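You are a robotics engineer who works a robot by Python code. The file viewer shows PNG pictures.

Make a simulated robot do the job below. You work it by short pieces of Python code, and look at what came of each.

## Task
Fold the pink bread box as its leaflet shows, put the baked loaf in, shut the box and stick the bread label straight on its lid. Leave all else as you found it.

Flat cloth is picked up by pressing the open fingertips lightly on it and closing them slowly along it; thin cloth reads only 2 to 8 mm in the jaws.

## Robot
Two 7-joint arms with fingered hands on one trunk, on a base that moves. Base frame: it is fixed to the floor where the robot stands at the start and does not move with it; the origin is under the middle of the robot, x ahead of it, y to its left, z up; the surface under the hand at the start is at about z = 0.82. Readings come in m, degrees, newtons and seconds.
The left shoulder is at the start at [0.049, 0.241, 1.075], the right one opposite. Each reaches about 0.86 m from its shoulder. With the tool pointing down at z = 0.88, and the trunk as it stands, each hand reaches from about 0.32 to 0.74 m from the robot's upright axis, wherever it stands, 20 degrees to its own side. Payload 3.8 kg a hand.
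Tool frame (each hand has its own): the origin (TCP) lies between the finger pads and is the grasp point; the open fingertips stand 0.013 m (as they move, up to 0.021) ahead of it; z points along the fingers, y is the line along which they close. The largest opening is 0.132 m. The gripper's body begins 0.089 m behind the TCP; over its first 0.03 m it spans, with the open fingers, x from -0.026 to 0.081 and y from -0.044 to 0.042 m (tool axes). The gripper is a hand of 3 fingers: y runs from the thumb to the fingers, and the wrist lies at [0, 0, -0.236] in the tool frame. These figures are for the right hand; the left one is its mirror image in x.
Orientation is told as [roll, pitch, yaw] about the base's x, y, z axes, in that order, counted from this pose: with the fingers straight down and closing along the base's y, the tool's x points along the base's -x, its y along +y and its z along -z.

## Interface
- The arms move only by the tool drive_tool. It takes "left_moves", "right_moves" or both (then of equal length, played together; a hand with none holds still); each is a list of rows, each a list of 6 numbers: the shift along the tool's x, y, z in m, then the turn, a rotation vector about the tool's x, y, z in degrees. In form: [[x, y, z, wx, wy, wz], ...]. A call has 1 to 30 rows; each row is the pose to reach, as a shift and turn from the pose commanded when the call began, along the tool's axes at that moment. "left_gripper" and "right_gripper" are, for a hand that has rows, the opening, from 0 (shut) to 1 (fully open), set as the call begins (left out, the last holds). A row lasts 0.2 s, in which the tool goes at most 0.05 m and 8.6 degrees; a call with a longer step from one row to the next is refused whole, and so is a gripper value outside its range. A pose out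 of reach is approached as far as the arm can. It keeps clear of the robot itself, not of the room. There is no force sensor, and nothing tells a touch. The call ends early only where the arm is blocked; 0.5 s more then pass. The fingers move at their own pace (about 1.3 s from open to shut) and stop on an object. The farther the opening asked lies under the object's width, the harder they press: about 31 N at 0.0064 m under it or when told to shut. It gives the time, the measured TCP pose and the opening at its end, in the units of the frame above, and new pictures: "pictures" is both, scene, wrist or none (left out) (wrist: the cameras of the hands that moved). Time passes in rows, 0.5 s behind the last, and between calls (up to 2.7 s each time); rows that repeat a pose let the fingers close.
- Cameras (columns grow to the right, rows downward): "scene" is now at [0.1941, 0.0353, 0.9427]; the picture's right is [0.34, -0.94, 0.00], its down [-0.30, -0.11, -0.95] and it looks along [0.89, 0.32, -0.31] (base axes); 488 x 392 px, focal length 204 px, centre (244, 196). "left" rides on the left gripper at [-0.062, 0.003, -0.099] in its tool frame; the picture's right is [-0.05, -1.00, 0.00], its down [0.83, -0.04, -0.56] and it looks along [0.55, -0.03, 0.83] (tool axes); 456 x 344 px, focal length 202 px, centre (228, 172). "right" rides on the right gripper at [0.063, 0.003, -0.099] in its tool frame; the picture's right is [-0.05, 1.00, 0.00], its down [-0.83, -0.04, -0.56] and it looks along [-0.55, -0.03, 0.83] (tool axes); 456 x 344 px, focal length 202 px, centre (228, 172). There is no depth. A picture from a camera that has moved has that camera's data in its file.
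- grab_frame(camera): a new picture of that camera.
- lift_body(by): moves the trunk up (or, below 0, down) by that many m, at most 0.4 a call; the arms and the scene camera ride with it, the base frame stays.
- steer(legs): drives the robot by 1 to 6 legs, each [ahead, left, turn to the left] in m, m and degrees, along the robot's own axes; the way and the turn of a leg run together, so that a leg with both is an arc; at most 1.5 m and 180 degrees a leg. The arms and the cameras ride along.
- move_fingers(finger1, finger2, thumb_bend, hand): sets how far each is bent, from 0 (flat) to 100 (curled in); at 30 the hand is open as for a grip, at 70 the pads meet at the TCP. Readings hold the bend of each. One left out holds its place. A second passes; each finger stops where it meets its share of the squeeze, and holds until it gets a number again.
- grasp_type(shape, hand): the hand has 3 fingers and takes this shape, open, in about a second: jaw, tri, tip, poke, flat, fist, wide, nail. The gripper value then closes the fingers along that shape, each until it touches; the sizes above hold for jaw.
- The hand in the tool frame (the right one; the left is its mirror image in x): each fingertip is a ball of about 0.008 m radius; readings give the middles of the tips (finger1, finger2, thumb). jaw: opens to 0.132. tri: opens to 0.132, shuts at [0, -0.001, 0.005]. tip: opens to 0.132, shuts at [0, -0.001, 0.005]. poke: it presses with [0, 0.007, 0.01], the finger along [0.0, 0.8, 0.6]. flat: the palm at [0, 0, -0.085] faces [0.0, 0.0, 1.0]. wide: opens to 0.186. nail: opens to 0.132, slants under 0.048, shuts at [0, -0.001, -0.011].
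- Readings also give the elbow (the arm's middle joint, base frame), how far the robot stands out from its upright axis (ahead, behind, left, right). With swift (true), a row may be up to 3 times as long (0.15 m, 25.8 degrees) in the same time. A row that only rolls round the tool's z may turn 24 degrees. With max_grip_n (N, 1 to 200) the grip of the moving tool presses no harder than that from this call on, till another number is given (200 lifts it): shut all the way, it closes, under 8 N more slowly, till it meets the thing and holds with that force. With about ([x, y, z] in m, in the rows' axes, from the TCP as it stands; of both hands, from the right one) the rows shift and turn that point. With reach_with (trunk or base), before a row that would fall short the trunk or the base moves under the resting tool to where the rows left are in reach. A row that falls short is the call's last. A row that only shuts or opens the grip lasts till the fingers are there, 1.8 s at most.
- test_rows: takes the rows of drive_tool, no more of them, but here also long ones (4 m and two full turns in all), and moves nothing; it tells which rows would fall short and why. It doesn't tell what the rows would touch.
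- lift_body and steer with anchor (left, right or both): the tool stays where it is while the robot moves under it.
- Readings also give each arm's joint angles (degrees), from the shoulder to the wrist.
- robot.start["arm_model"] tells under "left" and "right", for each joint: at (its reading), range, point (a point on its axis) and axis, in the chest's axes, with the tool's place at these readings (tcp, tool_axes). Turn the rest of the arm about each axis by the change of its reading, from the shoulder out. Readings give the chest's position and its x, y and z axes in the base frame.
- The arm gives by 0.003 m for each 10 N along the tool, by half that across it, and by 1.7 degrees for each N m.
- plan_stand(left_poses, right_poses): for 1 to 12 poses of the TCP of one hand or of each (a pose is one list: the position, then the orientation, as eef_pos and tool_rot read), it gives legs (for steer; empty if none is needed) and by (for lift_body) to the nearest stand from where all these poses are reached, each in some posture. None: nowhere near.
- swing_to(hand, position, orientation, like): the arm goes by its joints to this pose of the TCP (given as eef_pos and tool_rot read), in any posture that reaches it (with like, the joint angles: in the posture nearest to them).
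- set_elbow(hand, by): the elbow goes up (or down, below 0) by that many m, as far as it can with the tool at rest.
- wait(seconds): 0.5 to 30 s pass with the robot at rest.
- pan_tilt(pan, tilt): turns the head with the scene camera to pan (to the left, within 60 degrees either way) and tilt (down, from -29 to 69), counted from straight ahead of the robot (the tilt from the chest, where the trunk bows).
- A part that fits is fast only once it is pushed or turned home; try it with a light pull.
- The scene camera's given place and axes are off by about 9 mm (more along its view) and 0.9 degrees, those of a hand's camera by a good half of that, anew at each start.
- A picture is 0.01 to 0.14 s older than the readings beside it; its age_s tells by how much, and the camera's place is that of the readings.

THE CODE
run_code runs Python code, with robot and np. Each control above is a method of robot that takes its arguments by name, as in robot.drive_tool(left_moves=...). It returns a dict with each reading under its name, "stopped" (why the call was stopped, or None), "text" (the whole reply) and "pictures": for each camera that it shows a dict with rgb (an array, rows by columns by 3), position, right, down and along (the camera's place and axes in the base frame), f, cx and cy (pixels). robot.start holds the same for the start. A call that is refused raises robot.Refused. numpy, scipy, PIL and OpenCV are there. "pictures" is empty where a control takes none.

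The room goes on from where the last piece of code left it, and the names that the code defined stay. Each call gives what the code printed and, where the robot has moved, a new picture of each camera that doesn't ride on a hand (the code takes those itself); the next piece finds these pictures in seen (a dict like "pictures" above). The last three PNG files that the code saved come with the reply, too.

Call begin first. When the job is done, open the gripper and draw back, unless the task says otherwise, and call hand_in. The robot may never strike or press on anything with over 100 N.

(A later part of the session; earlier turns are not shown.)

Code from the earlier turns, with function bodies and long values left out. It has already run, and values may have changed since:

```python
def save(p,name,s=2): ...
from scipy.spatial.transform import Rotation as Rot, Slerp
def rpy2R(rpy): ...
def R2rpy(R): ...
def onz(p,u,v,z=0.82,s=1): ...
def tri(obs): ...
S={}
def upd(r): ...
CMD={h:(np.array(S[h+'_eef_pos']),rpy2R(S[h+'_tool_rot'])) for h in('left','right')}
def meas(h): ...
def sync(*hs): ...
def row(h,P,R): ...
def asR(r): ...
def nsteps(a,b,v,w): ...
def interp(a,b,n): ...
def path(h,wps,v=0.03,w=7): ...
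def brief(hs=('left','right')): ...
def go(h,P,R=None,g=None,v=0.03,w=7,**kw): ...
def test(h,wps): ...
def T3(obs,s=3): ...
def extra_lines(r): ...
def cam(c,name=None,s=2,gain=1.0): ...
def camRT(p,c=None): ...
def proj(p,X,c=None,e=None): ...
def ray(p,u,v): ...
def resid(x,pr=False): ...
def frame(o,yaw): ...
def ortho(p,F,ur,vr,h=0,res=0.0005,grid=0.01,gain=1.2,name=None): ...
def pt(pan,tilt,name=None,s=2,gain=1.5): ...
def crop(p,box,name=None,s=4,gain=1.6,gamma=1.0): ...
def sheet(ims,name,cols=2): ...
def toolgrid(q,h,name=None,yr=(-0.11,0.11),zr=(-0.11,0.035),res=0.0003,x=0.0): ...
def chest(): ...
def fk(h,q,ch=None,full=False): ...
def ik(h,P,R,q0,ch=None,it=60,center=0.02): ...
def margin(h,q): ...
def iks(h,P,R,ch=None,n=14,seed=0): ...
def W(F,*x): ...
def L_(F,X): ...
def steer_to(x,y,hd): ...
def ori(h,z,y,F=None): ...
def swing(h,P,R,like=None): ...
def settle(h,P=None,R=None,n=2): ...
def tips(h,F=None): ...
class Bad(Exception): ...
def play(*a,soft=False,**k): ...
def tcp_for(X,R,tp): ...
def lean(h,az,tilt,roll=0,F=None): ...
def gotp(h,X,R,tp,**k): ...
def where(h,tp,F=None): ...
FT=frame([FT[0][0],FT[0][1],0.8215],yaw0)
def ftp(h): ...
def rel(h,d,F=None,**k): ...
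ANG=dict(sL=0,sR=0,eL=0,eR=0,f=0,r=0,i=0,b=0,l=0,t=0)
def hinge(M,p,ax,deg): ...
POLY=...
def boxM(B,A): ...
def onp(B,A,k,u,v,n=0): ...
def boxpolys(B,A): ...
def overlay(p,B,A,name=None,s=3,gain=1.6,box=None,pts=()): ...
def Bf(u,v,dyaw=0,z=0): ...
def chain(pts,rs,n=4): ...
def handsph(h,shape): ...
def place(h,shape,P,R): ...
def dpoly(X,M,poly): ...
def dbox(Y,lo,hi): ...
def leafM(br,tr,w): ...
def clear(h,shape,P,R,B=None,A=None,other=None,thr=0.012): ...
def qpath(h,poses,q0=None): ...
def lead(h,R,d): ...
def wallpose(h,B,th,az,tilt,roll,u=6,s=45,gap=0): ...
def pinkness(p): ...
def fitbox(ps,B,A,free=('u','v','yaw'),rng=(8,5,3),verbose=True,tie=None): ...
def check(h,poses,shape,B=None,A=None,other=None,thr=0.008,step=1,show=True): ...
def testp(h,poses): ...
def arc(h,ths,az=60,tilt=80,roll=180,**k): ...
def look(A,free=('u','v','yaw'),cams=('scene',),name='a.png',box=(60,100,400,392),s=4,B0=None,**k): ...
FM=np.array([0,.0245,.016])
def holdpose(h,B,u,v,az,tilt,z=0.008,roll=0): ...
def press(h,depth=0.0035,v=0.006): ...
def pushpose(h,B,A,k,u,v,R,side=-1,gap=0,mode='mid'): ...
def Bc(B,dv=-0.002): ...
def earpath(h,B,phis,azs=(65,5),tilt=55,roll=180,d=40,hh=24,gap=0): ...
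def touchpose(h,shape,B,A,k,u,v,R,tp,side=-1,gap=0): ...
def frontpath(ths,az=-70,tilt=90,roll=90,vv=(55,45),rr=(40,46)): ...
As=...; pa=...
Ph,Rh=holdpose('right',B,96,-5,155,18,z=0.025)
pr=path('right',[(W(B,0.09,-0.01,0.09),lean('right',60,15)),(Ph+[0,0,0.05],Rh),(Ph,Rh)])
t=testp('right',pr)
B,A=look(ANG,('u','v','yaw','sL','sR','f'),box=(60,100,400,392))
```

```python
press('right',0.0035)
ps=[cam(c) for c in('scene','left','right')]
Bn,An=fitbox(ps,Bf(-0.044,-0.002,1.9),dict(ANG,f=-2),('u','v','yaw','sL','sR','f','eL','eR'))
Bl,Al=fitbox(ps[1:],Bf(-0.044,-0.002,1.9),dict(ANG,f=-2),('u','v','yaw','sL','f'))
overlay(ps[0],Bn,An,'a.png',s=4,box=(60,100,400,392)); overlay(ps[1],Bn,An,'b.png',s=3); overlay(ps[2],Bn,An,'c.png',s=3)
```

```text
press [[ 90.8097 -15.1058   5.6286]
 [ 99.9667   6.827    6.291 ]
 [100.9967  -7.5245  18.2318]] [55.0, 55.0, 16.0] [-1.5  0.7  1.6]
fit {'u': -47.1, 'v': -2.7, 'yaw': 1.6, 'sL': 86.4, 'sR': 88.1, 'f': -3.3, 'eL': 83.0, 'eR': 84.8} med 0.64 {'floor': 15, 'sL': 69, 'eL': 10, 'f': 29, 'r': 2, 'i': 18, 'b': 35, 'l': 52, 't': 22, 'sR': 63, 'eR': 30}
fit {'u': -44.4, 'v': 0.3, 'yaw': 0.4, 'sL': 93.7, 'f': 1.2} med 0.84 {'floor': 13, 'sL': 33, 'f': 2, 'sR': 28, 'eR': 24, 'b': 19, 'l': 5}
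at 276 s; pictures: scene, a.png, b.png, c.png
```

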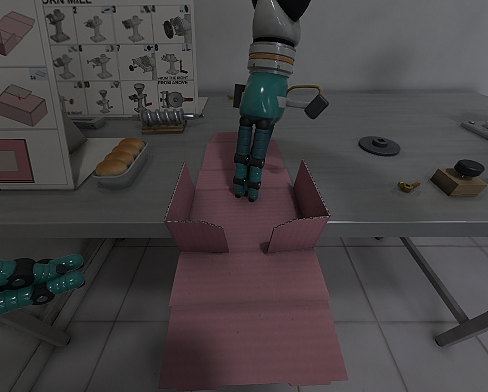

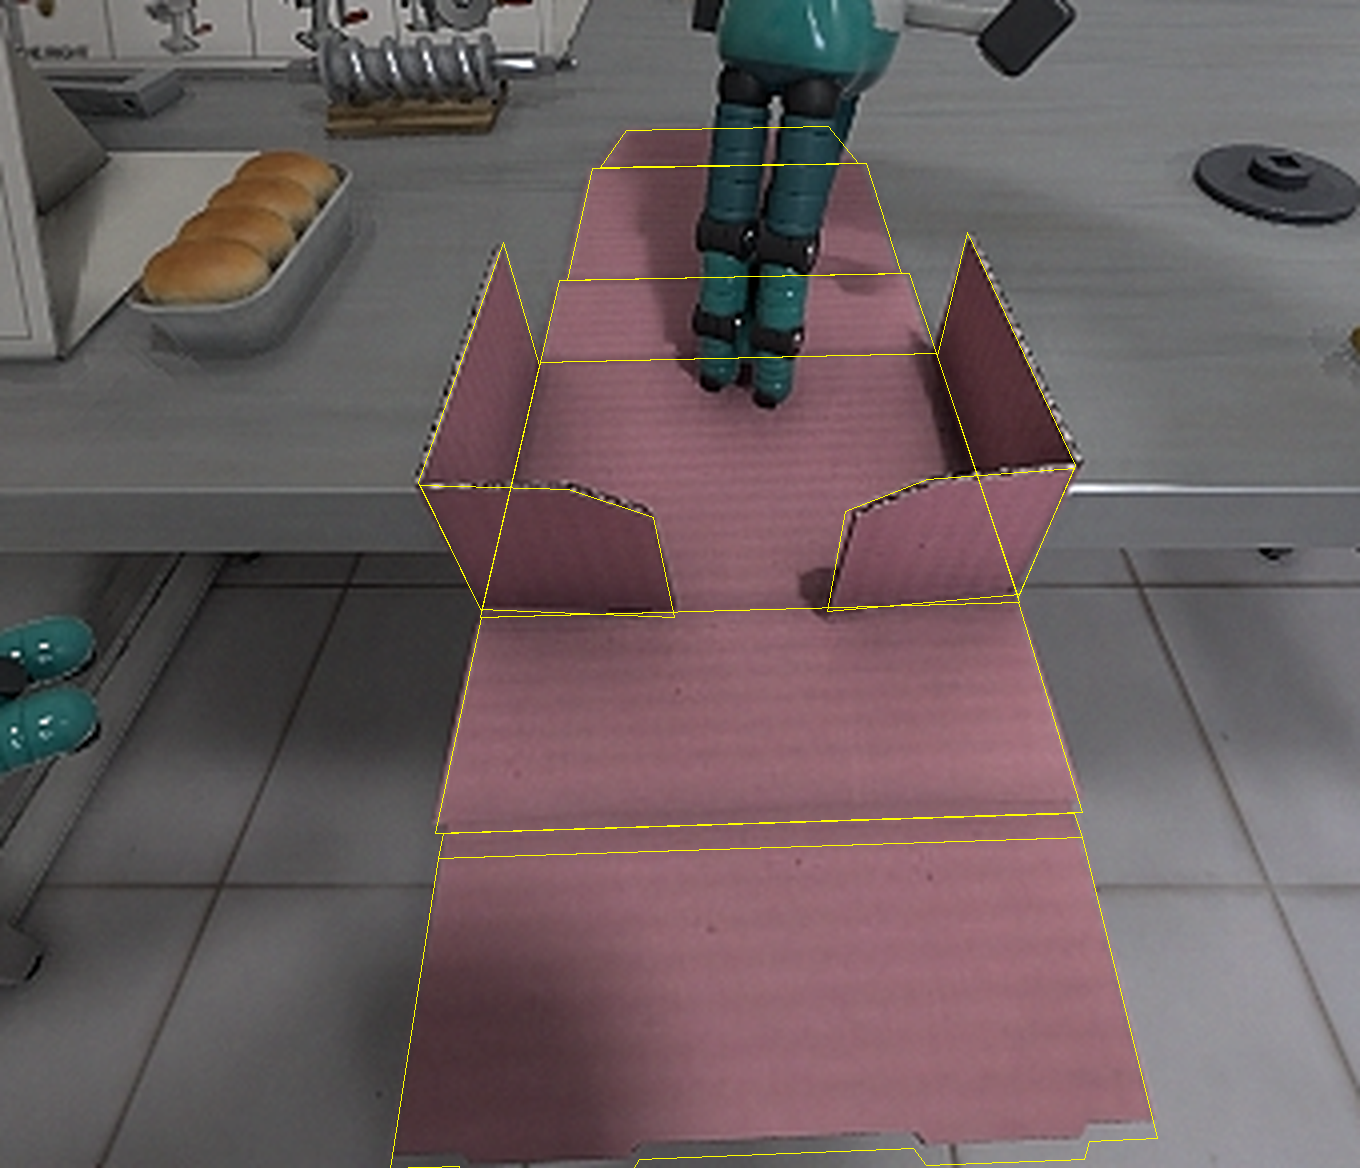

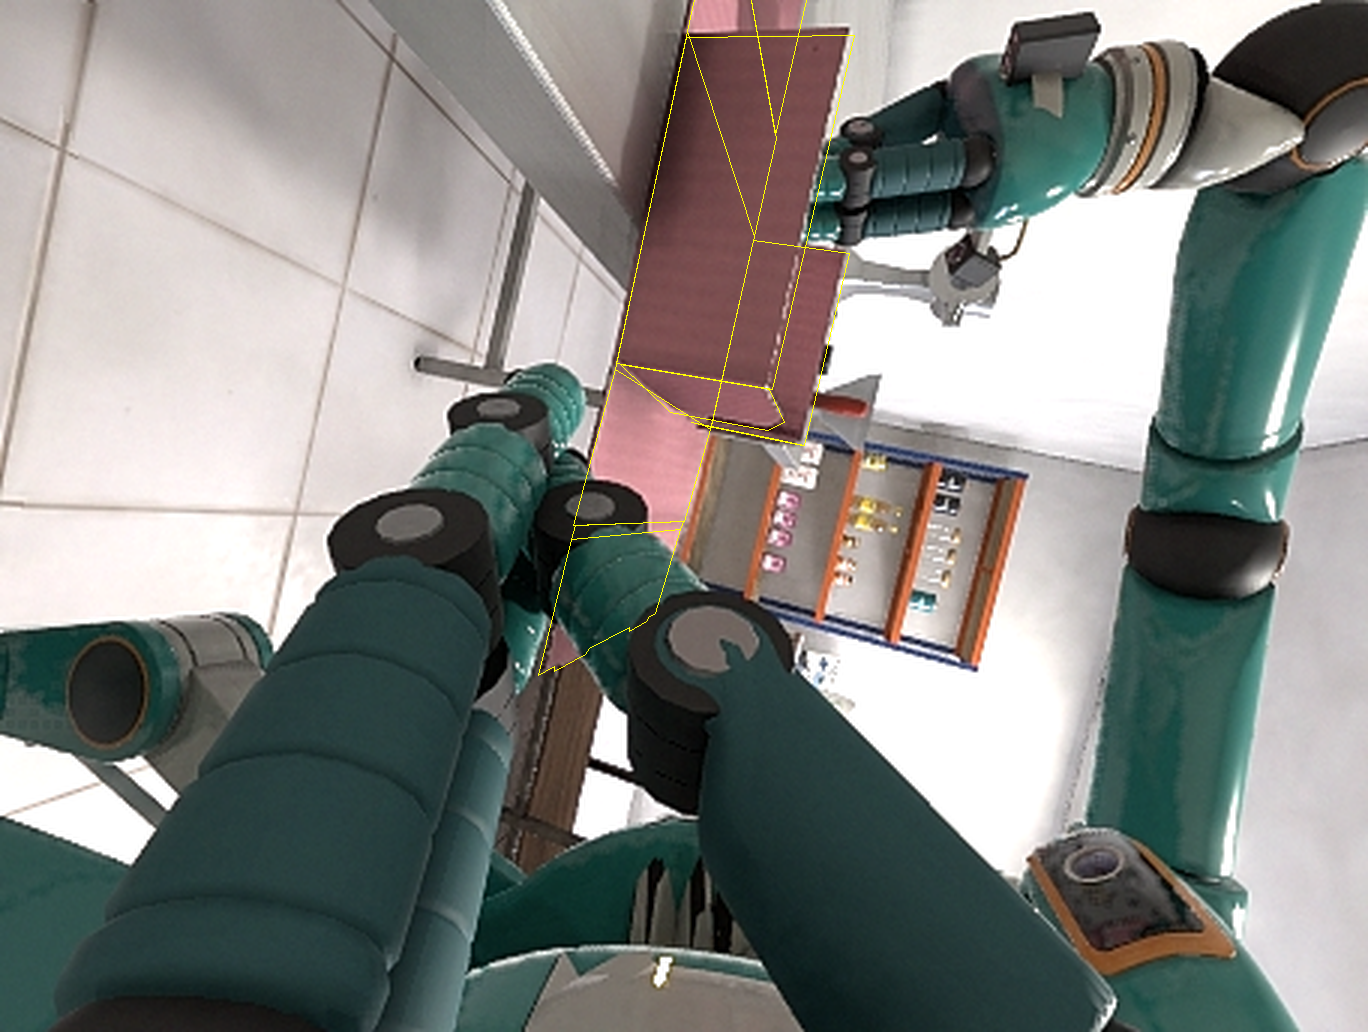

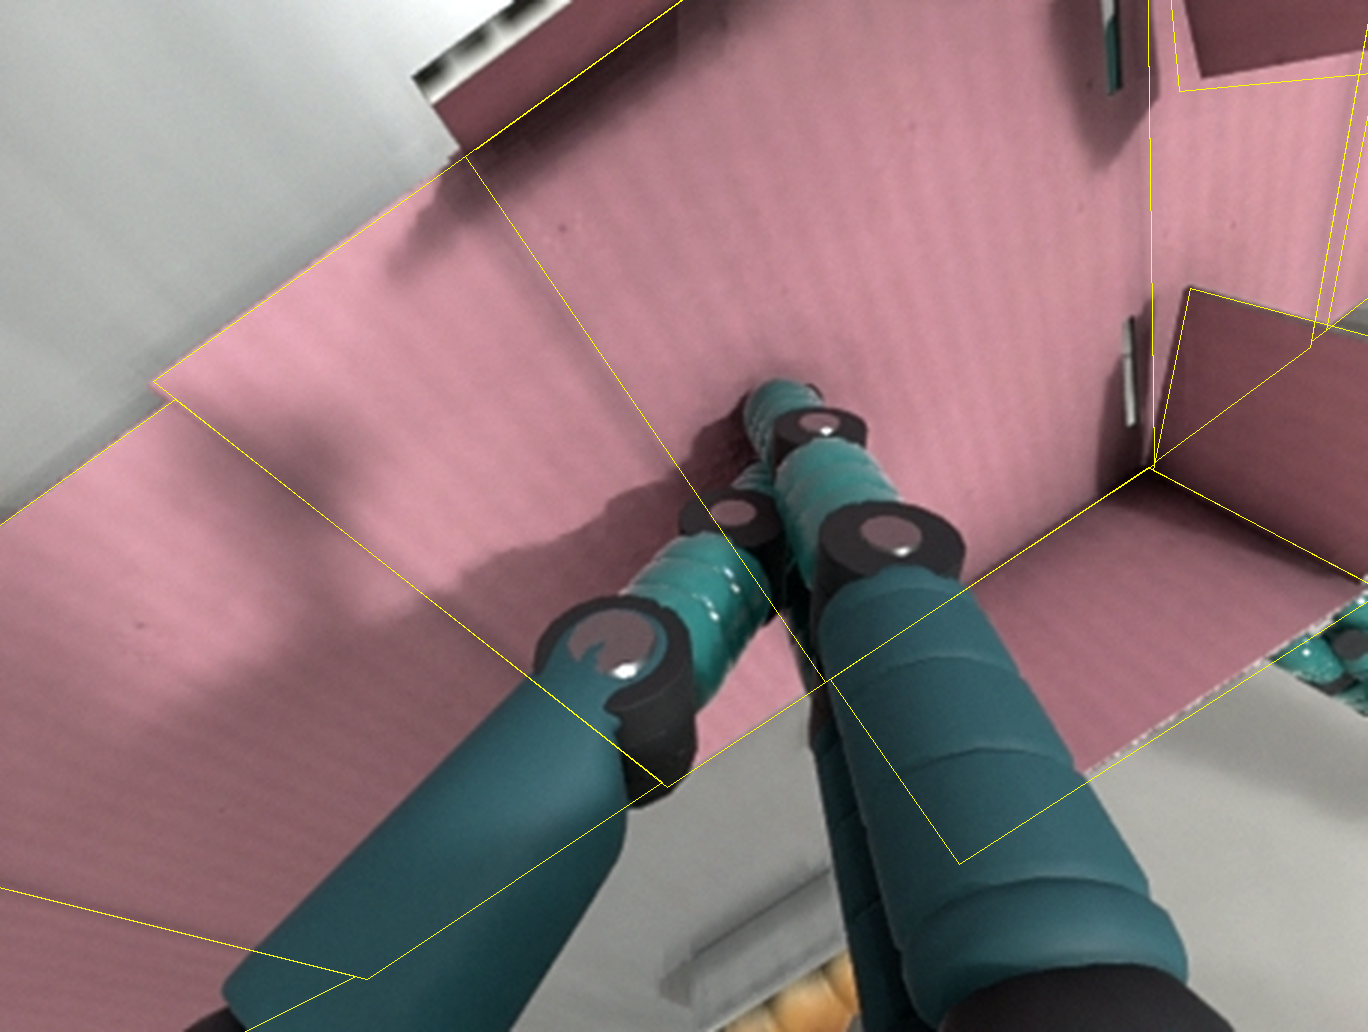

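```python
B=Bf(-0.045,-0.002,1.8); ANG['f']=-3
pa,As=frontpath(np.arange(-19,86,6.5),-54,100,88,vv=(50,35))
p0=pa[0]
ap=path('left',[(W(FT,-0.10,0.15,0.04),lean('left',-58,90,130)),(p0[0]+FT[1]@[-0.0,0.07,-0.005],p0[1]),p0],0.02)
check('left',ap+pa,'flat',B,[ANG]*len(ap)+As,('flat',)+meas('right'),thr=0.008,step=3); t=testp('left',ap+pa); print(t); assert 'every' in t
play(L=ap); settle('left')
play(L=pa[1:11])
_,A=look(As[10],('f','r'),box=(60,100,400,392))
play(L=pa[11:])
_,A=look(As[-1],('f','r'),box=(60,60,400,352),name='b.png')
```

```text
21 ['f/f2tip -0', 'r/f2m 0', 'i/f2m 1']
   24 ['f/f2tip 0', 'r/f2d 6', 'i/f2m 8']
   27 ['f/f2tip 0']
   30 ['f/f2tip 0', 'r/f2tip 8']
   33 ['eL/f1tip 8', 'f/f2tip 0', 'r/f2tip 8']
left n 36 ik err 0.0000 ang 0.0 margin 13 end q [ -1.  37. -37. 108.  -6.  27. -60.]
every row is in reach
left [0.1414, 0.0485, 0.7833] [169.0, 80.1, -59.4] gap 0.0 err [0.2 0.8 2.5] elb [-0.2196, 0.3656, 0.9074] q [0.8, 38.1, -45.0, 94.0, 5.4, 39.4, -73.1]
left [0.1362, 0.0349, 0.8304] [170.7, 79.6, -57.7] gap 0.0 err [-1.2 -0.7 -1.2] elb [-0.23, 0.3755, 0.9181] q [-1.4, 40.5, -43.7, 105.3, 6.3, 31.6, -73.8]
fit {'f': 42.5, 'r': -18.6} med 0.47 {'sL': 36, 'eL': 10, 'f': 15, 'r': 2, 'i': 16, 'b': 17, 'l': 47, 't': 22, 'sR': 28, 'eR': 9}
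left [0.1606, 0.0335, 0.8515] [170.3, 79.7, -58.3] gap 0.0 err [-1.4 -1.8  0.7] elb [-0.2095, 0.3791, 0.919] q [1.8, 41.2, -42.7, 107.4, 7.2, 27.8, -71.3]
fit {'f': 76.5, 'r': 3.6} med 0.76 {'floor': 20, 'sL': 15, 'f': 38, 'r': 2, 'i': 26, 'b': 17, 'l': 47, 't': 22, 'sR': 16, 'eR': 8}
at 286 s; pictures: scene, a.png, b.png
```

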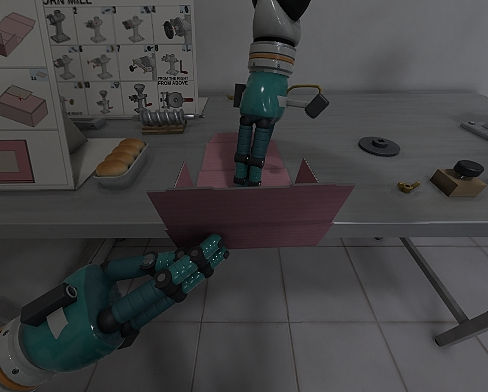

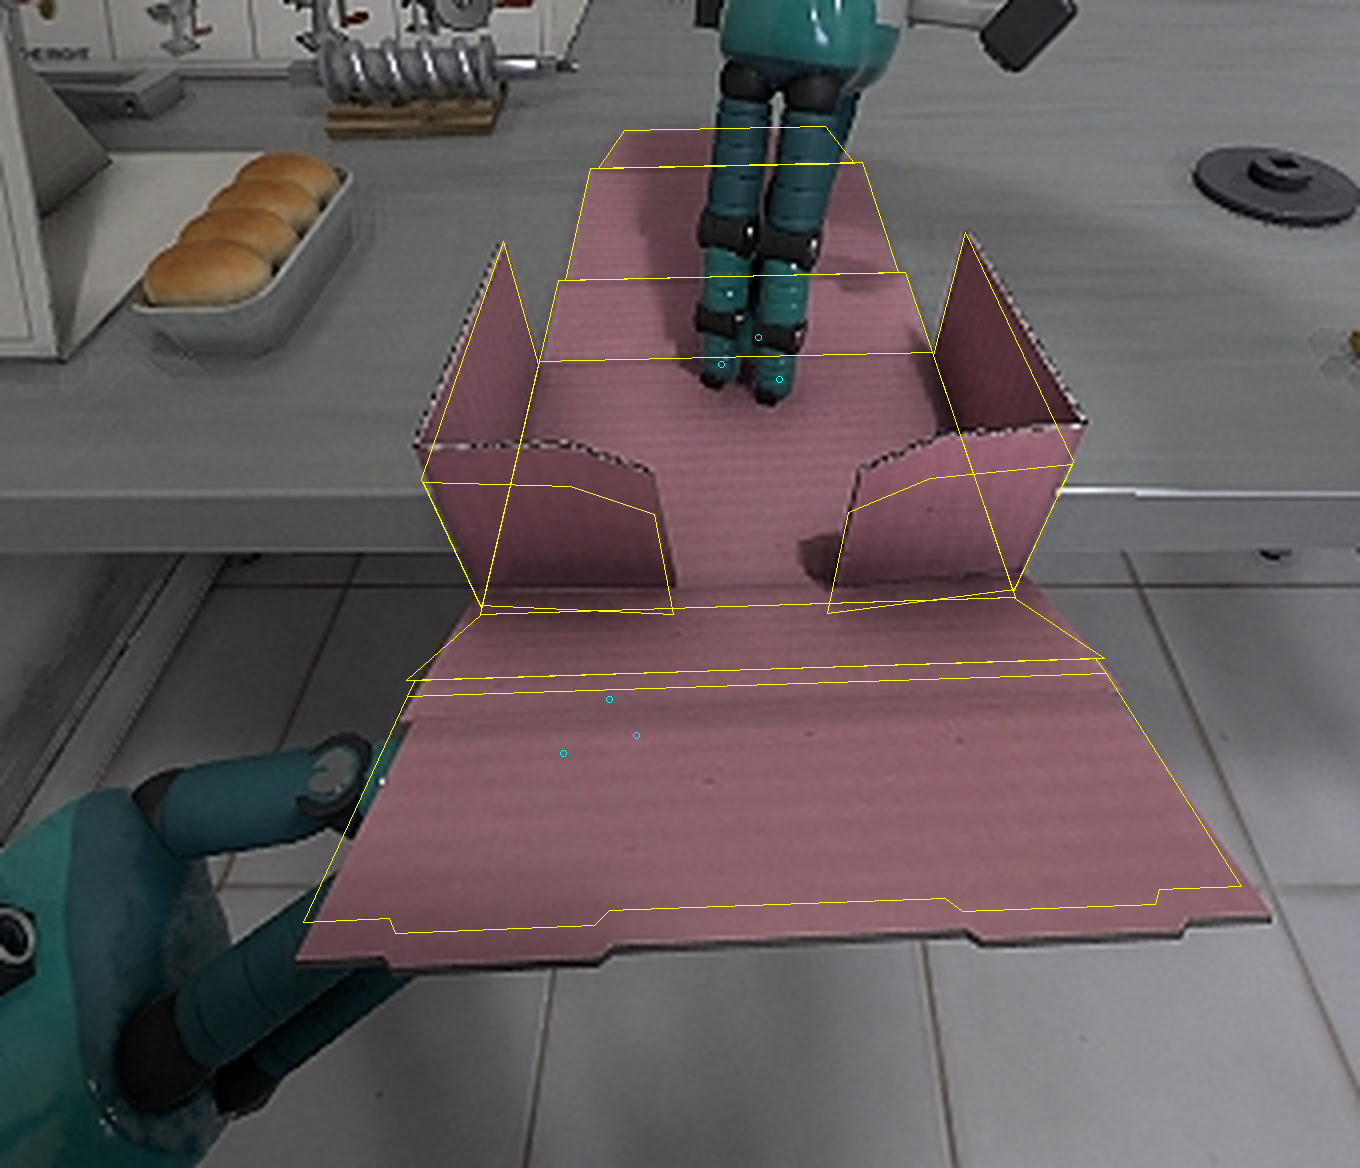

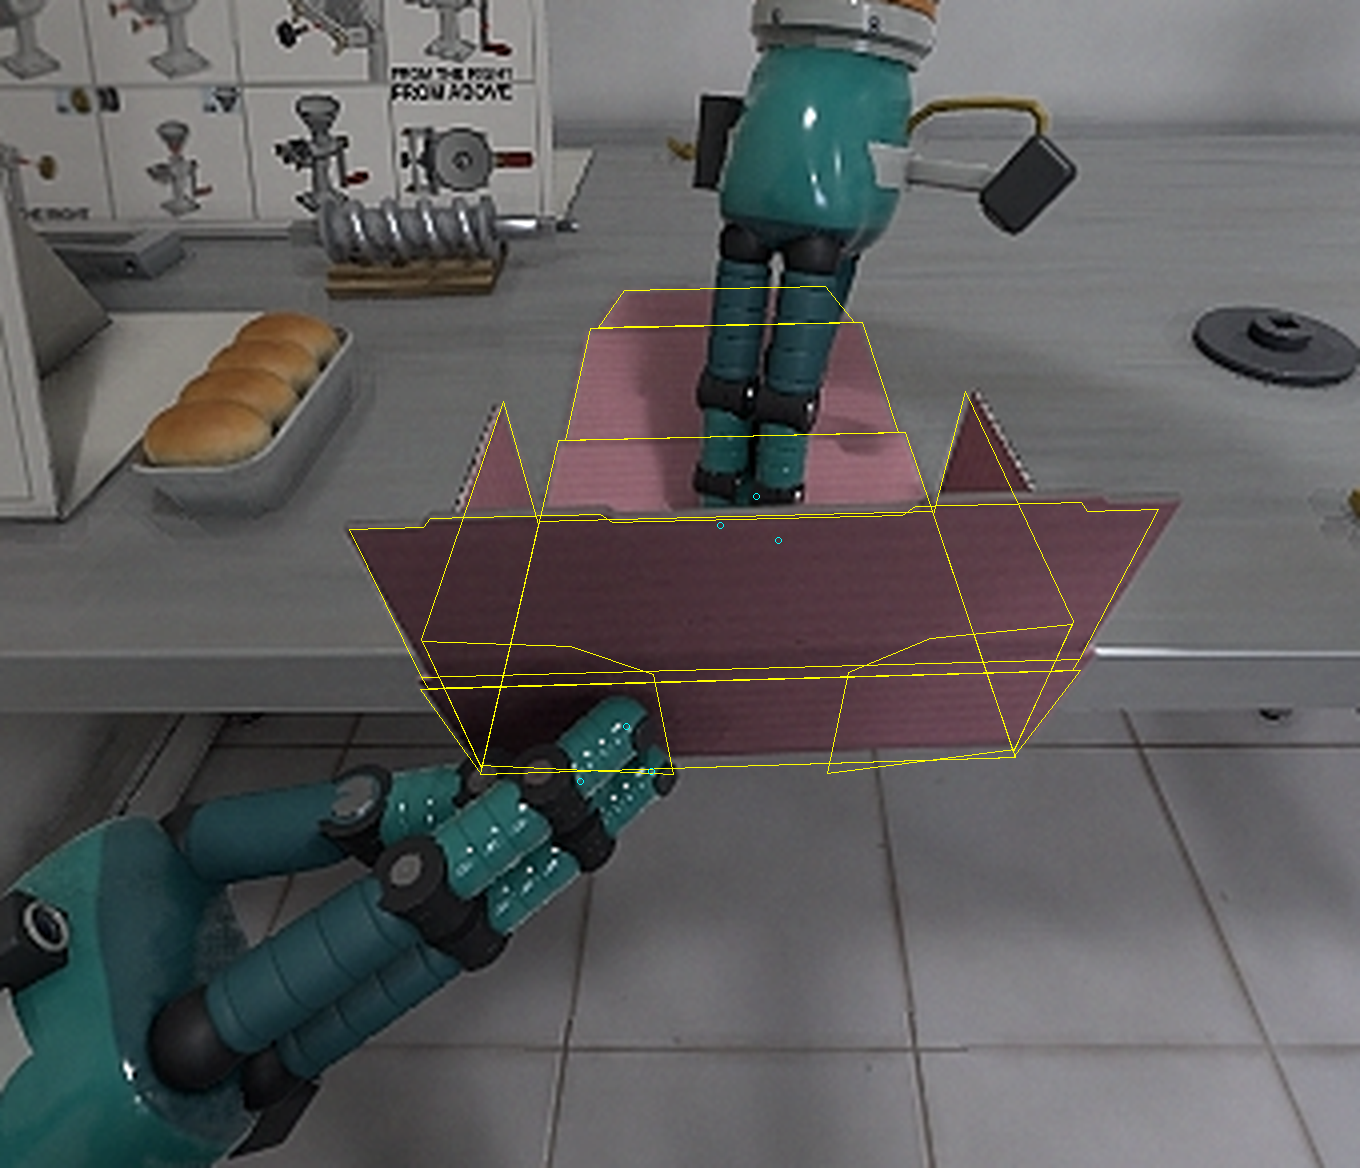

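```python
pa2,As2=frontpath([89,93,96,96],-54,100,88,vv=(50,35))
play(L=pa2)
Bn,A=look(dict(ANG,f=90),('u','v','yaw','f'),box=(60,60,400,352),name='a.png')
pa3,As3=frontpath([88,80,72,64,56,48,40],-54,100,88,vv=(50,35))
play(L=pa3)
Bn,A=look(dict(ANG,f=58),('u','v','yaw','f'),box=(60,100,400,392),name='b.png',rng=(14,8,5,3))
```

```text
left [0.1656, 0.0346, 0.8514] [170.2, 79.6, -58.5] gap 0.0 err [-1.1 -1.3 -1.8] elb [-0.2087, 0.3793, 0.918] q [2.5, 41.1, -42.7, 107.1, 7.3, 27.5, -70.9]
fit {'u': -42.6, 'v': -7.4, 'yaw': 3.3, 'f': 85.6} med 0.5 {'floor': 21, 'sL': 5, 'eL': 1, 'f': 31, 'r': 1, 'i': 19, 'b': 7, 'l': 46, 't': 22, 'sR': 20, 'eR': 20}
left [0.135, 0.034, 0.8271] [169.8, 79.6, -58.9] gap 0.0 err [-0.4 -2.9  0.1] elb [-0.2301, 0.3716, 0.9167] q [-1.6, 40.1, -43.6, 104.7, 5.4, 32.1, -73.1]
fit {'u': -45.9, 'v': -3.5, 'yaw': 2.4, 'f': 49.1} med 0.35 {'floor': 2, 'sL': 36, 'eL': 10, 'f': 24, 'r': 3, 'i': 42, 'b': 17, 'l': 47, 't': 23, 'sR': 37, 'eR': 10}
at 289 s; pictures: scene, a.png, b.png
```

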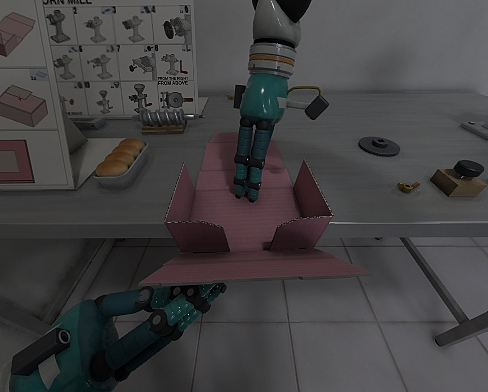

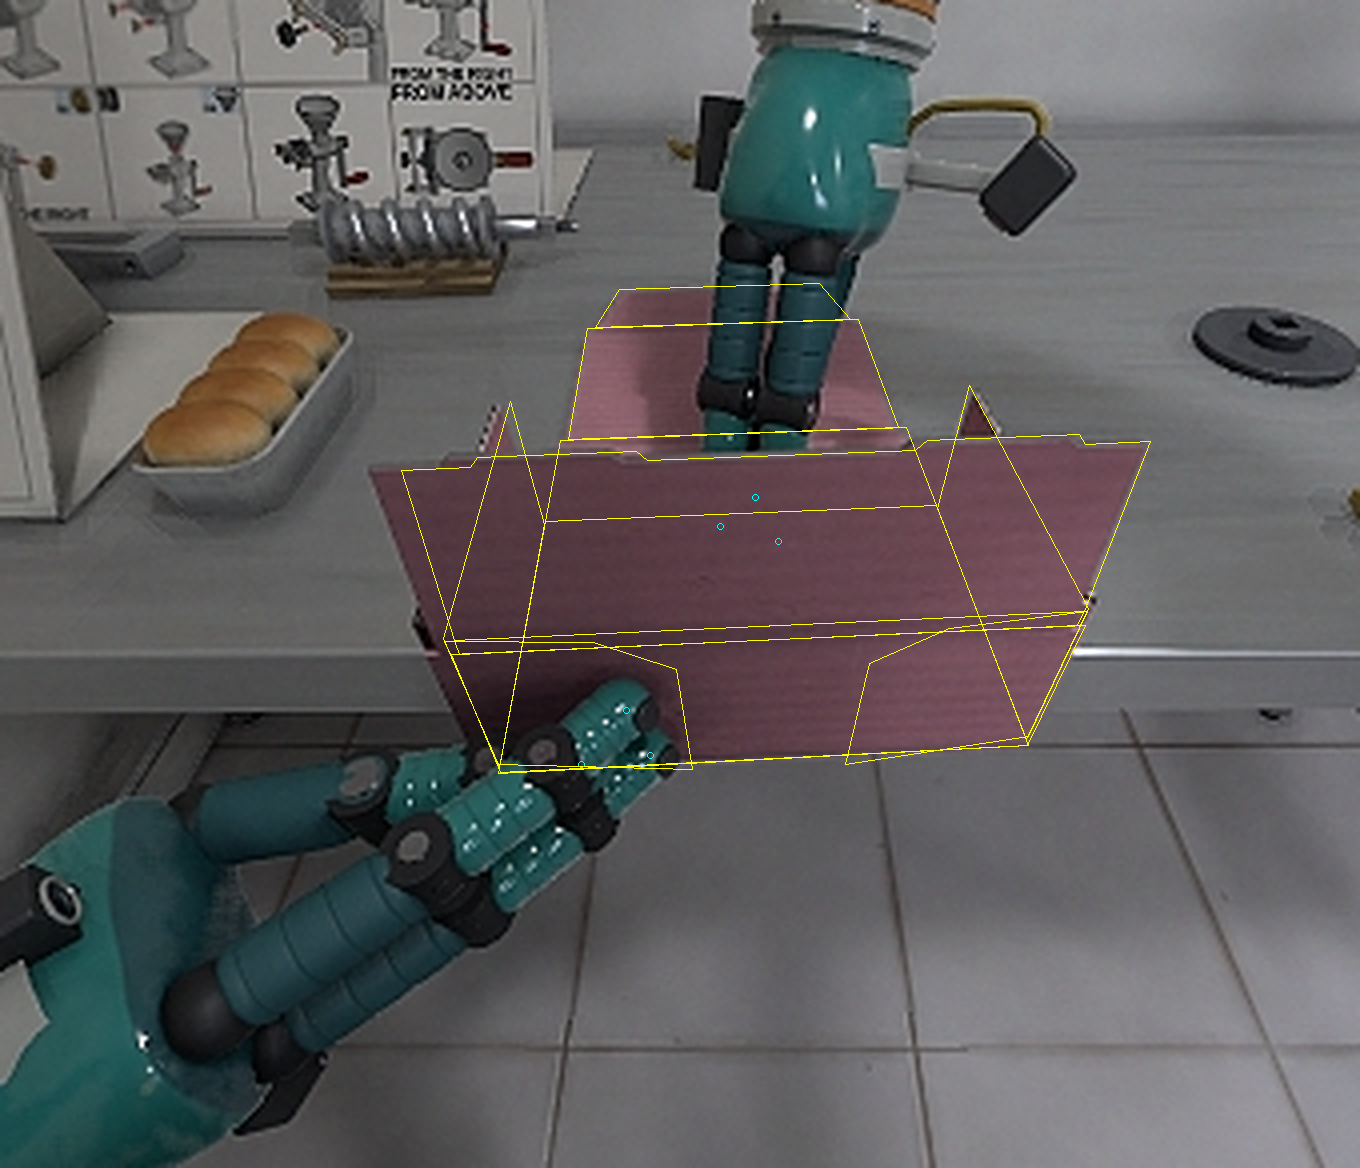

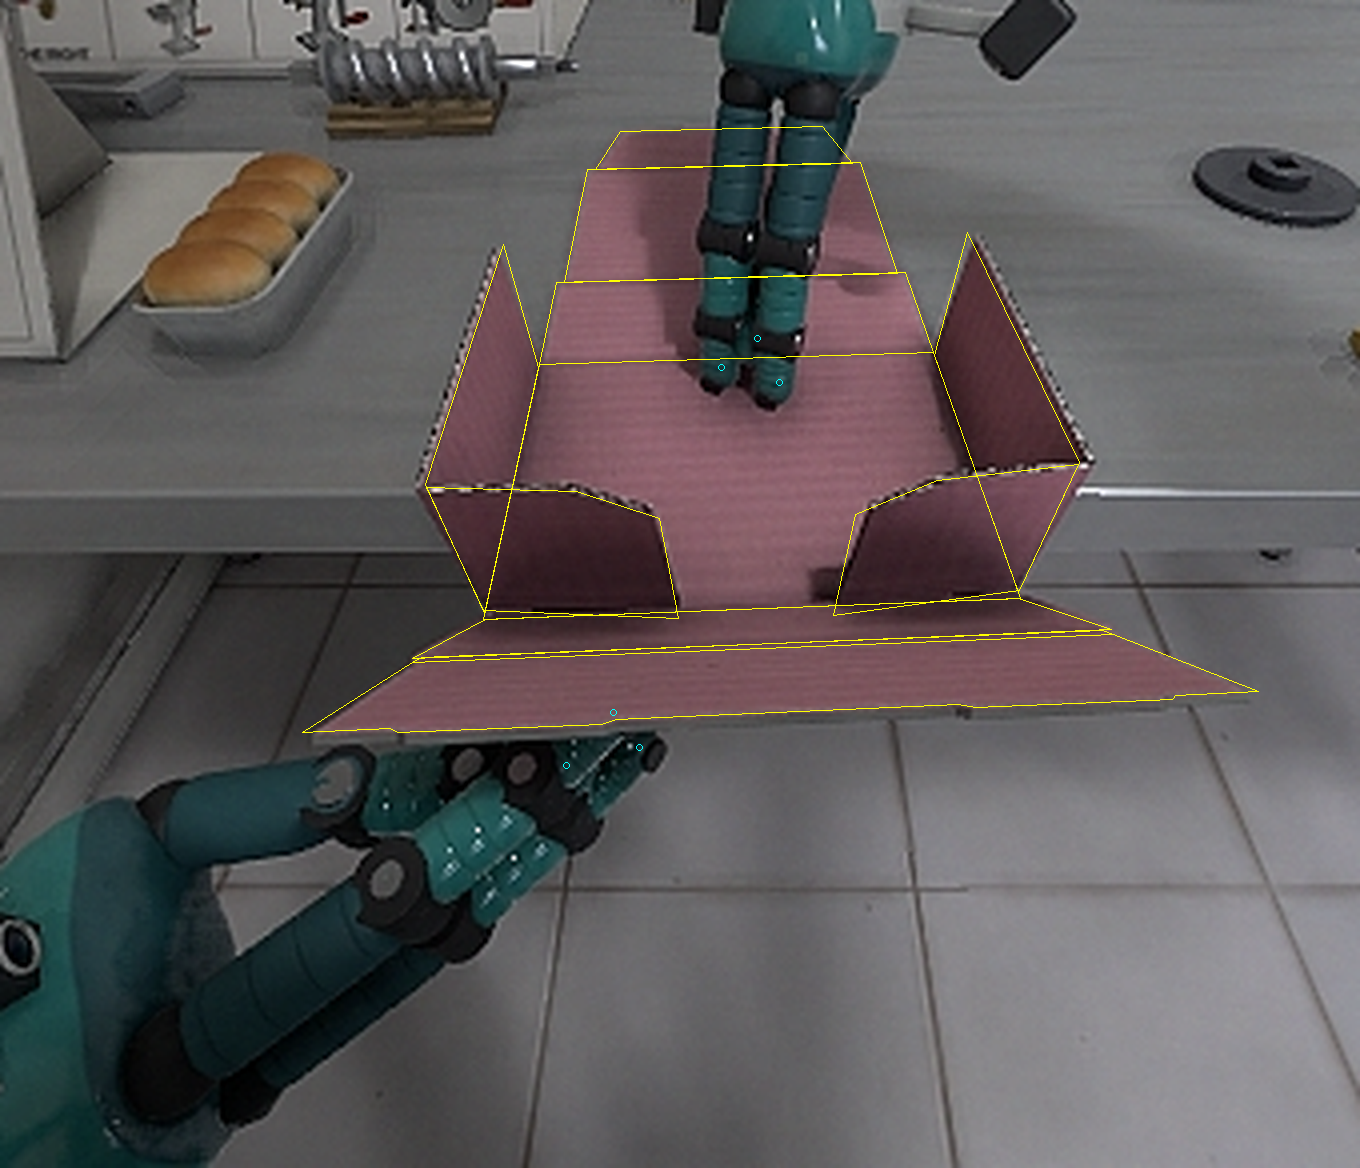

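```python
B=Bf(-0.045,-0.003,2.3); ANG.update(f=49,sL=86,sR=86)
def flappath(seq,vv=25,r=42):
    o=[];As=[]
    for f,ps in seq:
        A=dict(ANG,f=f,r=ps/2,i=ps/2); a=f+ps
        R=lean('left',np.interp(a,[90,200],[-54,-75]),np.interp(a,[60,100,180,215],[100,90,55,42]),np.interp(a,[70,180],[88,0]))
        tp=FM+np.array([np.interp(a,[70,180],[-0.012,0]),0,0])
        o.append(touchpose('left','flat',Bc(B),A,'i',-69.5-r,vv,R,tp)); As.append(A)
    return o,As
seq=[(f,0) for f in(35,42,49)]+[(f,(f-49)*0.4) for f in(55,61,67,73,79,85,89)]+[(89,p) for p in np.arange(24,125,8)]
pa,As=flappath(seq)
ap=path('left',[(CMD['left'][0]+FT[1]@[-0.025,0,-0.01],None),(pa[0][0]+FT[1]@[-0.012,0,-0.012],pa[0][1]),pa[0]],0.015)
pa=path('left',ap+pa,0.03,8)[len(ap):]; print(len(pa),len(As))
check('left',ap,'flat',B,ANG,('flat',)+meas('right'),thr=0.008,step=2)
pa,As=flappath(seq)
check('left',pa,'flat',B,As,('flat',)+meas('right'),thr=0.012,step=2); print(testp('left',ap+pa))
print([round(np.degrees(Rot.from_matrix(a[1].T@b[1]).magnitude()),1) for a,b in zip(pa[:-1],pa[1:])])
```

```text
23 23
left n 9 ik err 0.0000 ang 0.0 margin 25 end q [-13.  41. -42. 119.   0.  26. -75.]
   0 ['i/f2tip 0']
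   2 ['i/f2tip 0']
   4 ['i/f2tip 0']
   6 ['i/f2tip 0']
   8 ['i/f2tip 0']
   10 ['i/f2tip 0']
   12 ['i/f2tip 0']
   14 ['i/f2tip 0']
   16 ['i/f2tip 0']
   18 ['i/f2tip 0']
   20 ['sL/thm 12', 'i/f1tip -0']
   22 ['sL/thm 8', 'i/f1tip -0']
left n 23 ik err 0.0000 ang 0.0 margin 14 end q [ 43.  57. -50. 123.  70. -49. -11.]
every row is in reach
[np.float64(0.0), np.float64(0.0), np.float64(0.0), np.float64(1.4), np.float64(4.0), np.float64(7.0), np.float64(7.1), np.float64(7.3), np.float64(5.1), np.float64(7.4), np.float64(7.3), np.float64(7.2), np.float64(7.1), np.float64(7.0), np.float64(7.0), np.float64(6.9), np.float64(6.8), np.float64(6.7), np.float64(3.7), np.float64(3.3), np.float64(3.3), np.float64(3.0)]
at 289 s; pictures: scene
```

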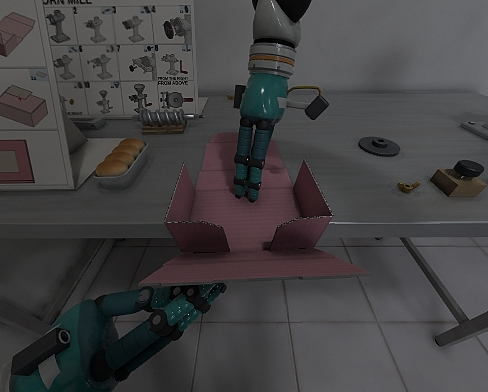

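```python
play(L=ap); settle('left')
play(L=pa[1:10])
q=cam('scene'); overlay(q,B,As[9],'a.png',s=4,box=(60,60,400,352),pts=tips('left'))
play(L=pa[10:15])
q=cam('scene'); overlay(q,B,As[14],'b.png',s=4,box=(60,60,400,352),pts=tips('left'))
qr=cam('right'); overlay(qr,B,As[14],'c.png',s=2,pts=tips('left'))
print(As[14],tips('left',B)*1000,S['left_bend'],tips('right',B)*1000)
```

```text
left [0.0714, 0.0117, 0.8677] [169.7, 79.8, -58.8] gap 0.0 err [-1.2 -2.9  0.1] elb [-0.2872, 0.3753, 0.9347] q [-11.7, 42.2, -43.8, 118.7, 3.9, 26.4, -78.5]
left [0.1755, 0.0272, 0.924] [85.8, 59.4, -144.8] gap 0.0 err [ 0.   0.  -1.4] elb [-0.1717, 0.4316, 0.9683] q [9.3, 53.2, -41.5, 128.8, 26.9, -0.2, -49.5]
left [0.1974, 0.0299, 0.9067] [68.1, 25.7, -158.8] gap 0.0 err [-0.8  0.6  0.4] elb [-0.0912, 0.4608, 1.0256] q [28.4, 62.6, -49.2, 128.5, 54.5, -15.2, -29.5]
{'sL': 86, 'sR': 86, 'eL': 83, 'eR': 82, 'f': 89, 'r': np.float64(28.0), 'i': np.float64(28.0), 'b': 0, 'l': 0, 't': 0} [[ 14.798   19.5749  98.4519]
 [ 36.1769  26.0719 108.6102]
 [ 18.9789  38.0766 107.1937]] [54.0, 54.0, 16.0] [[ 89.1255 -15.5172   6.8017]
 [ 98.4387   6.3511   7.4196]
 [ 98.9494  -7.3075  20.8755]]
at 297 s; pictures: scene, a.png, b.png, c.png
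```

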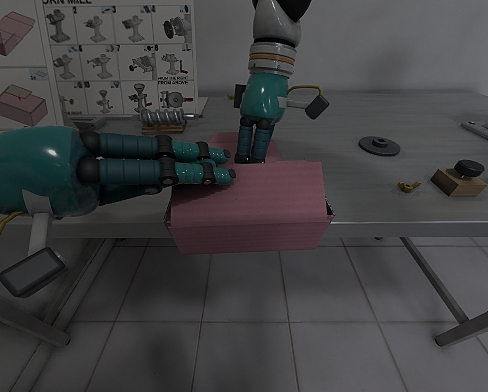

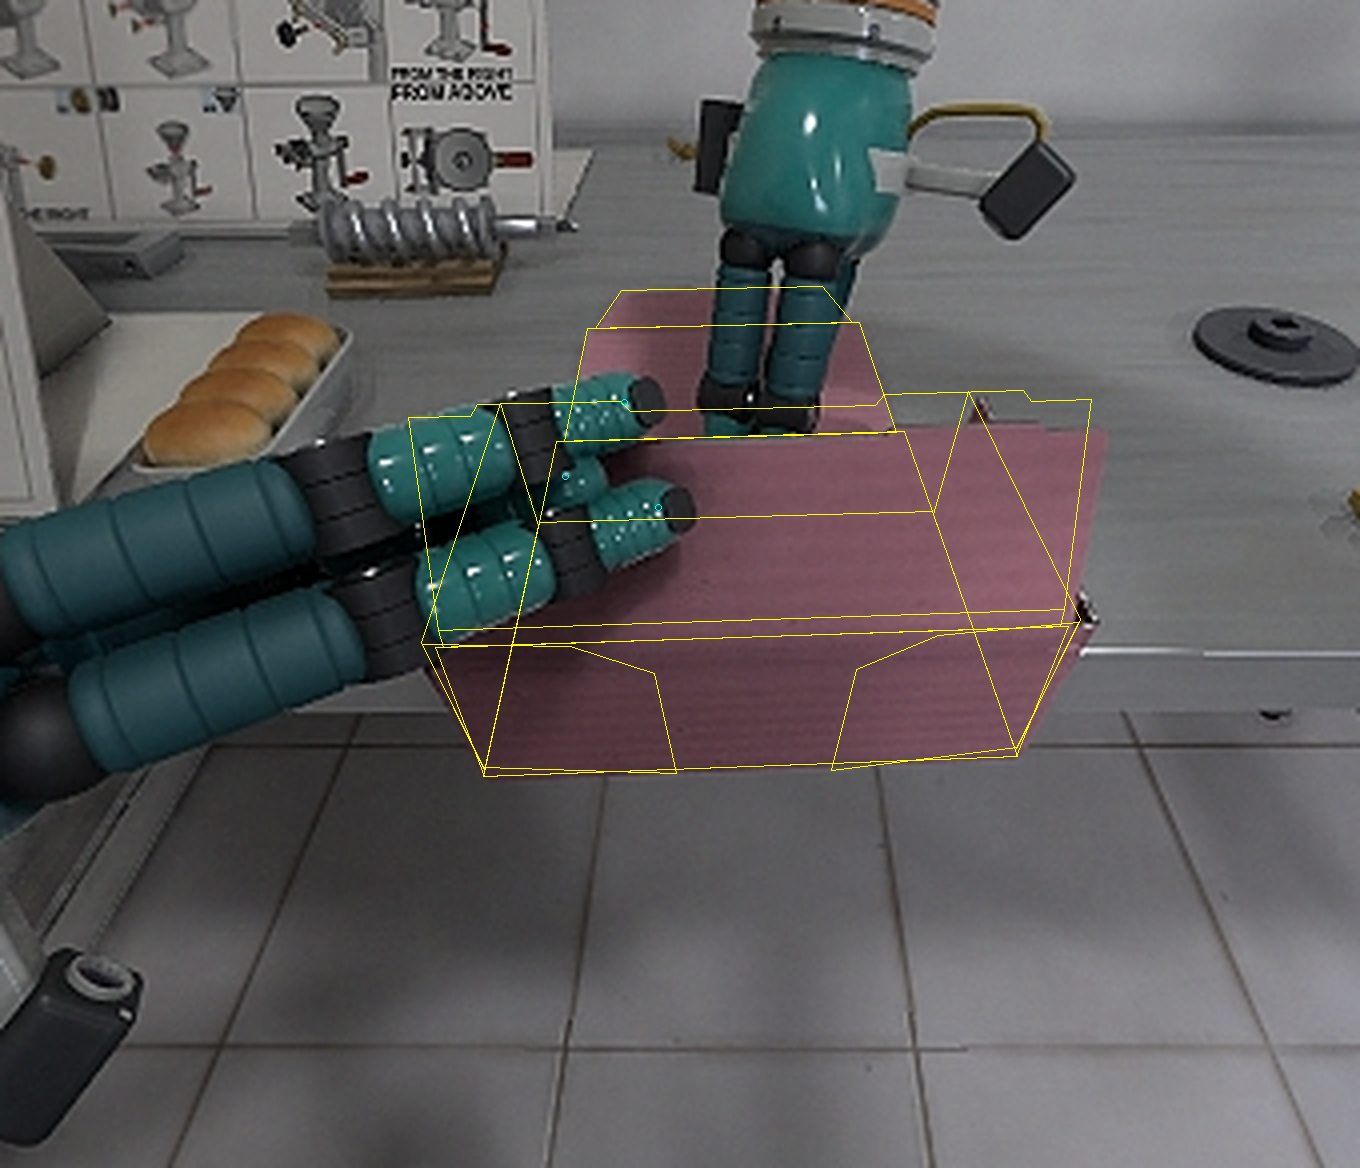

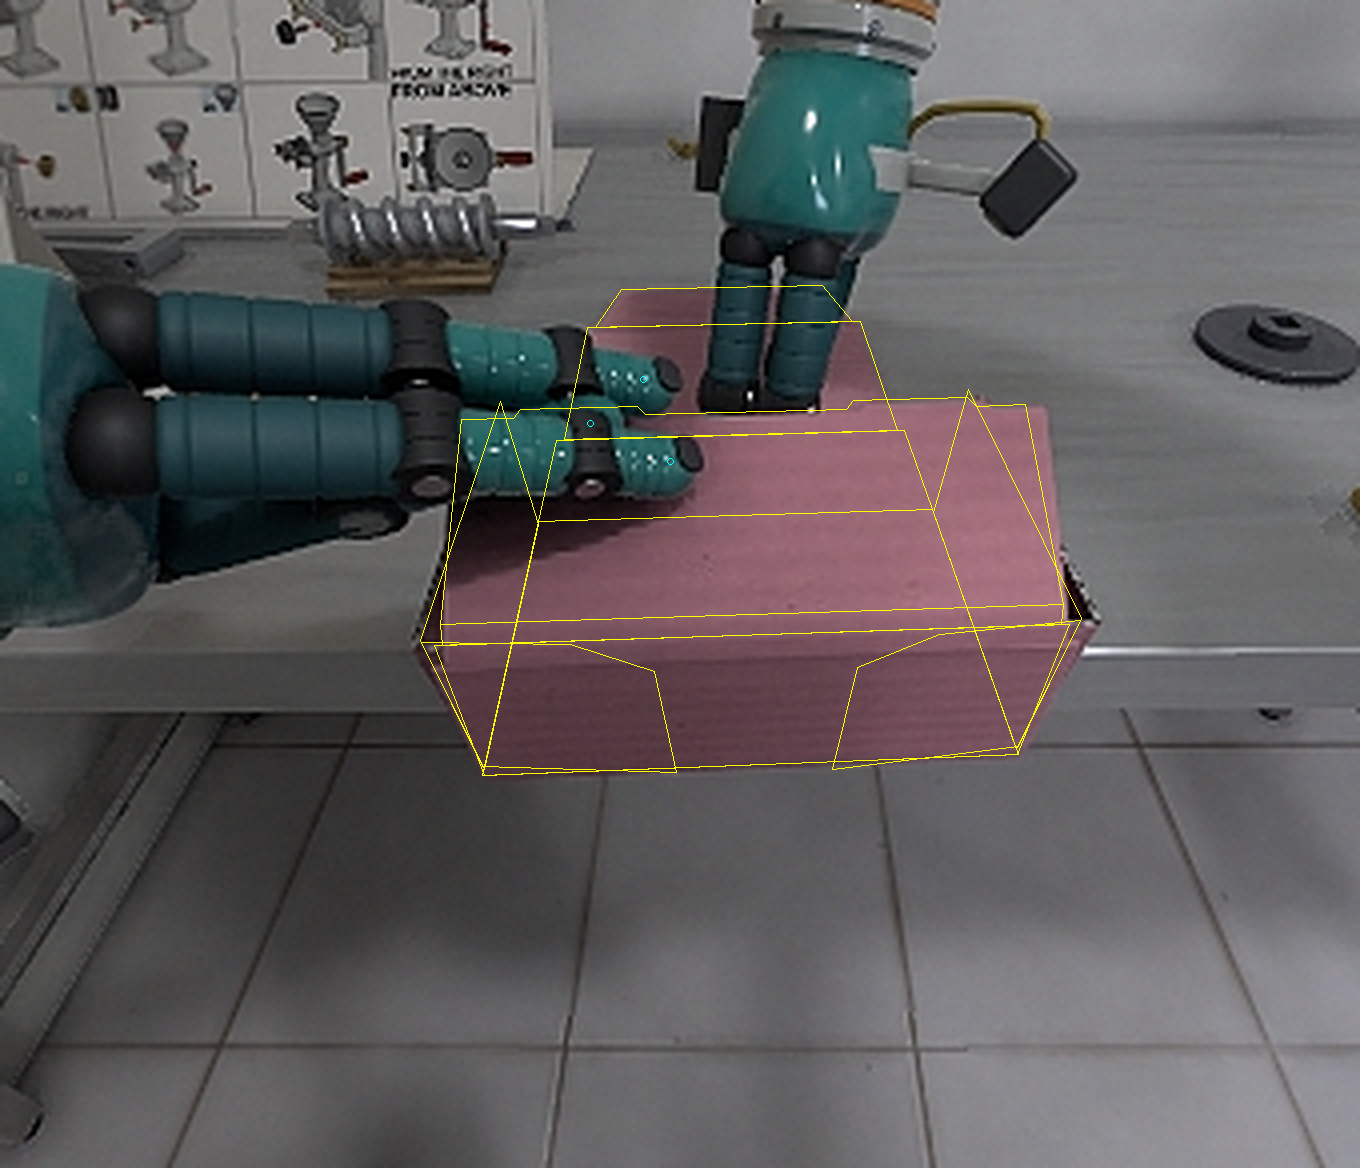

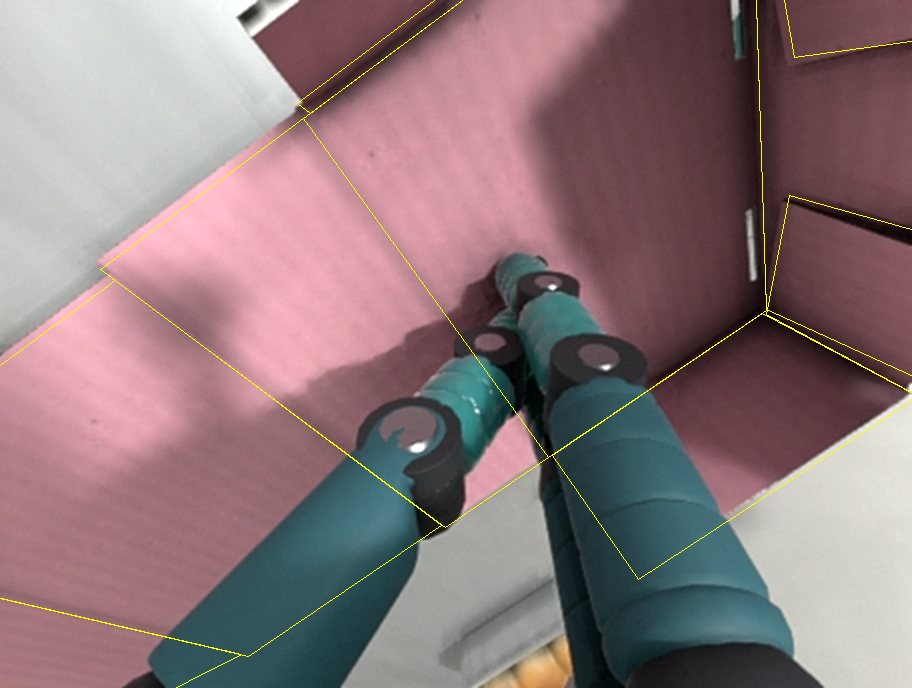

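```python
play(L=pa[15:20])
q=cam('scene'); overlay(q,B,As[19],'a.png',s=4,box=(60,60,400,352),pts=tips('left'))
print(As[19],tips('left',B)*1000,S['left_bend'],tips('right',B)*1000)
play(L=pa[20:])
q=cam('scene'); overlay(q,B,As[-1],'b.png',s=4,box=(60,60,400,352),pts=tips('left'))
qr=cam('right'); overlay(qr,B,As[-1],'c.png',s=2,pts=tips('left'))
print(As[-1],tips('left',B)*1000,S['left_bend'],tips('right',B)*1000)
```

```text
left [0.2027, 0.0304, 0.8816] [53.5, -0.6, -156.6] gap 0.0 err [ 0.  -0.1 -0.1] elb [-0.0439, 0.4464, 1.0386] q [38.6, 60.2, -49.5, 124.7, 70.6, -37.1, -12.4]
{'sL': 86, 'sR': 86, 'eL': 83, 'eR': 82, 'f': 89, 'r': np.float64(48.0), 'i': np.float64(48.0), 'b': 0, 'l': 0, 't': 0} [[29.9095 18.5367 72.0278]
 [53.0953 25.451  70.9915]
 [37.4663 34.646  80.8999]] [54.0, 54.0, 16.0] [[ 89.1491 -15.3539   6.781 ]
 [ 98.5      6.4971   7.4403]
 [ 98.976   -7.1832  20.8754]]
left [0.2051, 0.0327, 0.873] [44.6, -0.2, -159.5] gap 0.0 err [-0.6  0.2  1.9] elb [-0.0196, 0.4347, 1.0516] q [45.4, 58.6, -52.4, 123.1, 71.1, -46.9, -10.8]
{'sL': 86, 'sR': 86, 'eL': 83, 'eR': 82, 'f': 89, 'r': np.float64(60.0), 'i': np.float64(60.0), 'b': 0, 'l': 0, 't': 0} [[31.2744 19.2344 58.7544]
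 [54.7617 25.0812 57.9668]
 [39.9222 33.4125 69.6873]] [54.0, 54.0, 16.0] [[ 89.1491 -15.3539   6.781 ]
 [ 98.5      6.4971   7.4403]
 [ 98.976   -7.1832  20.8754]]
at 300 s; pictures: scene, a.png, b.png, c.png
```

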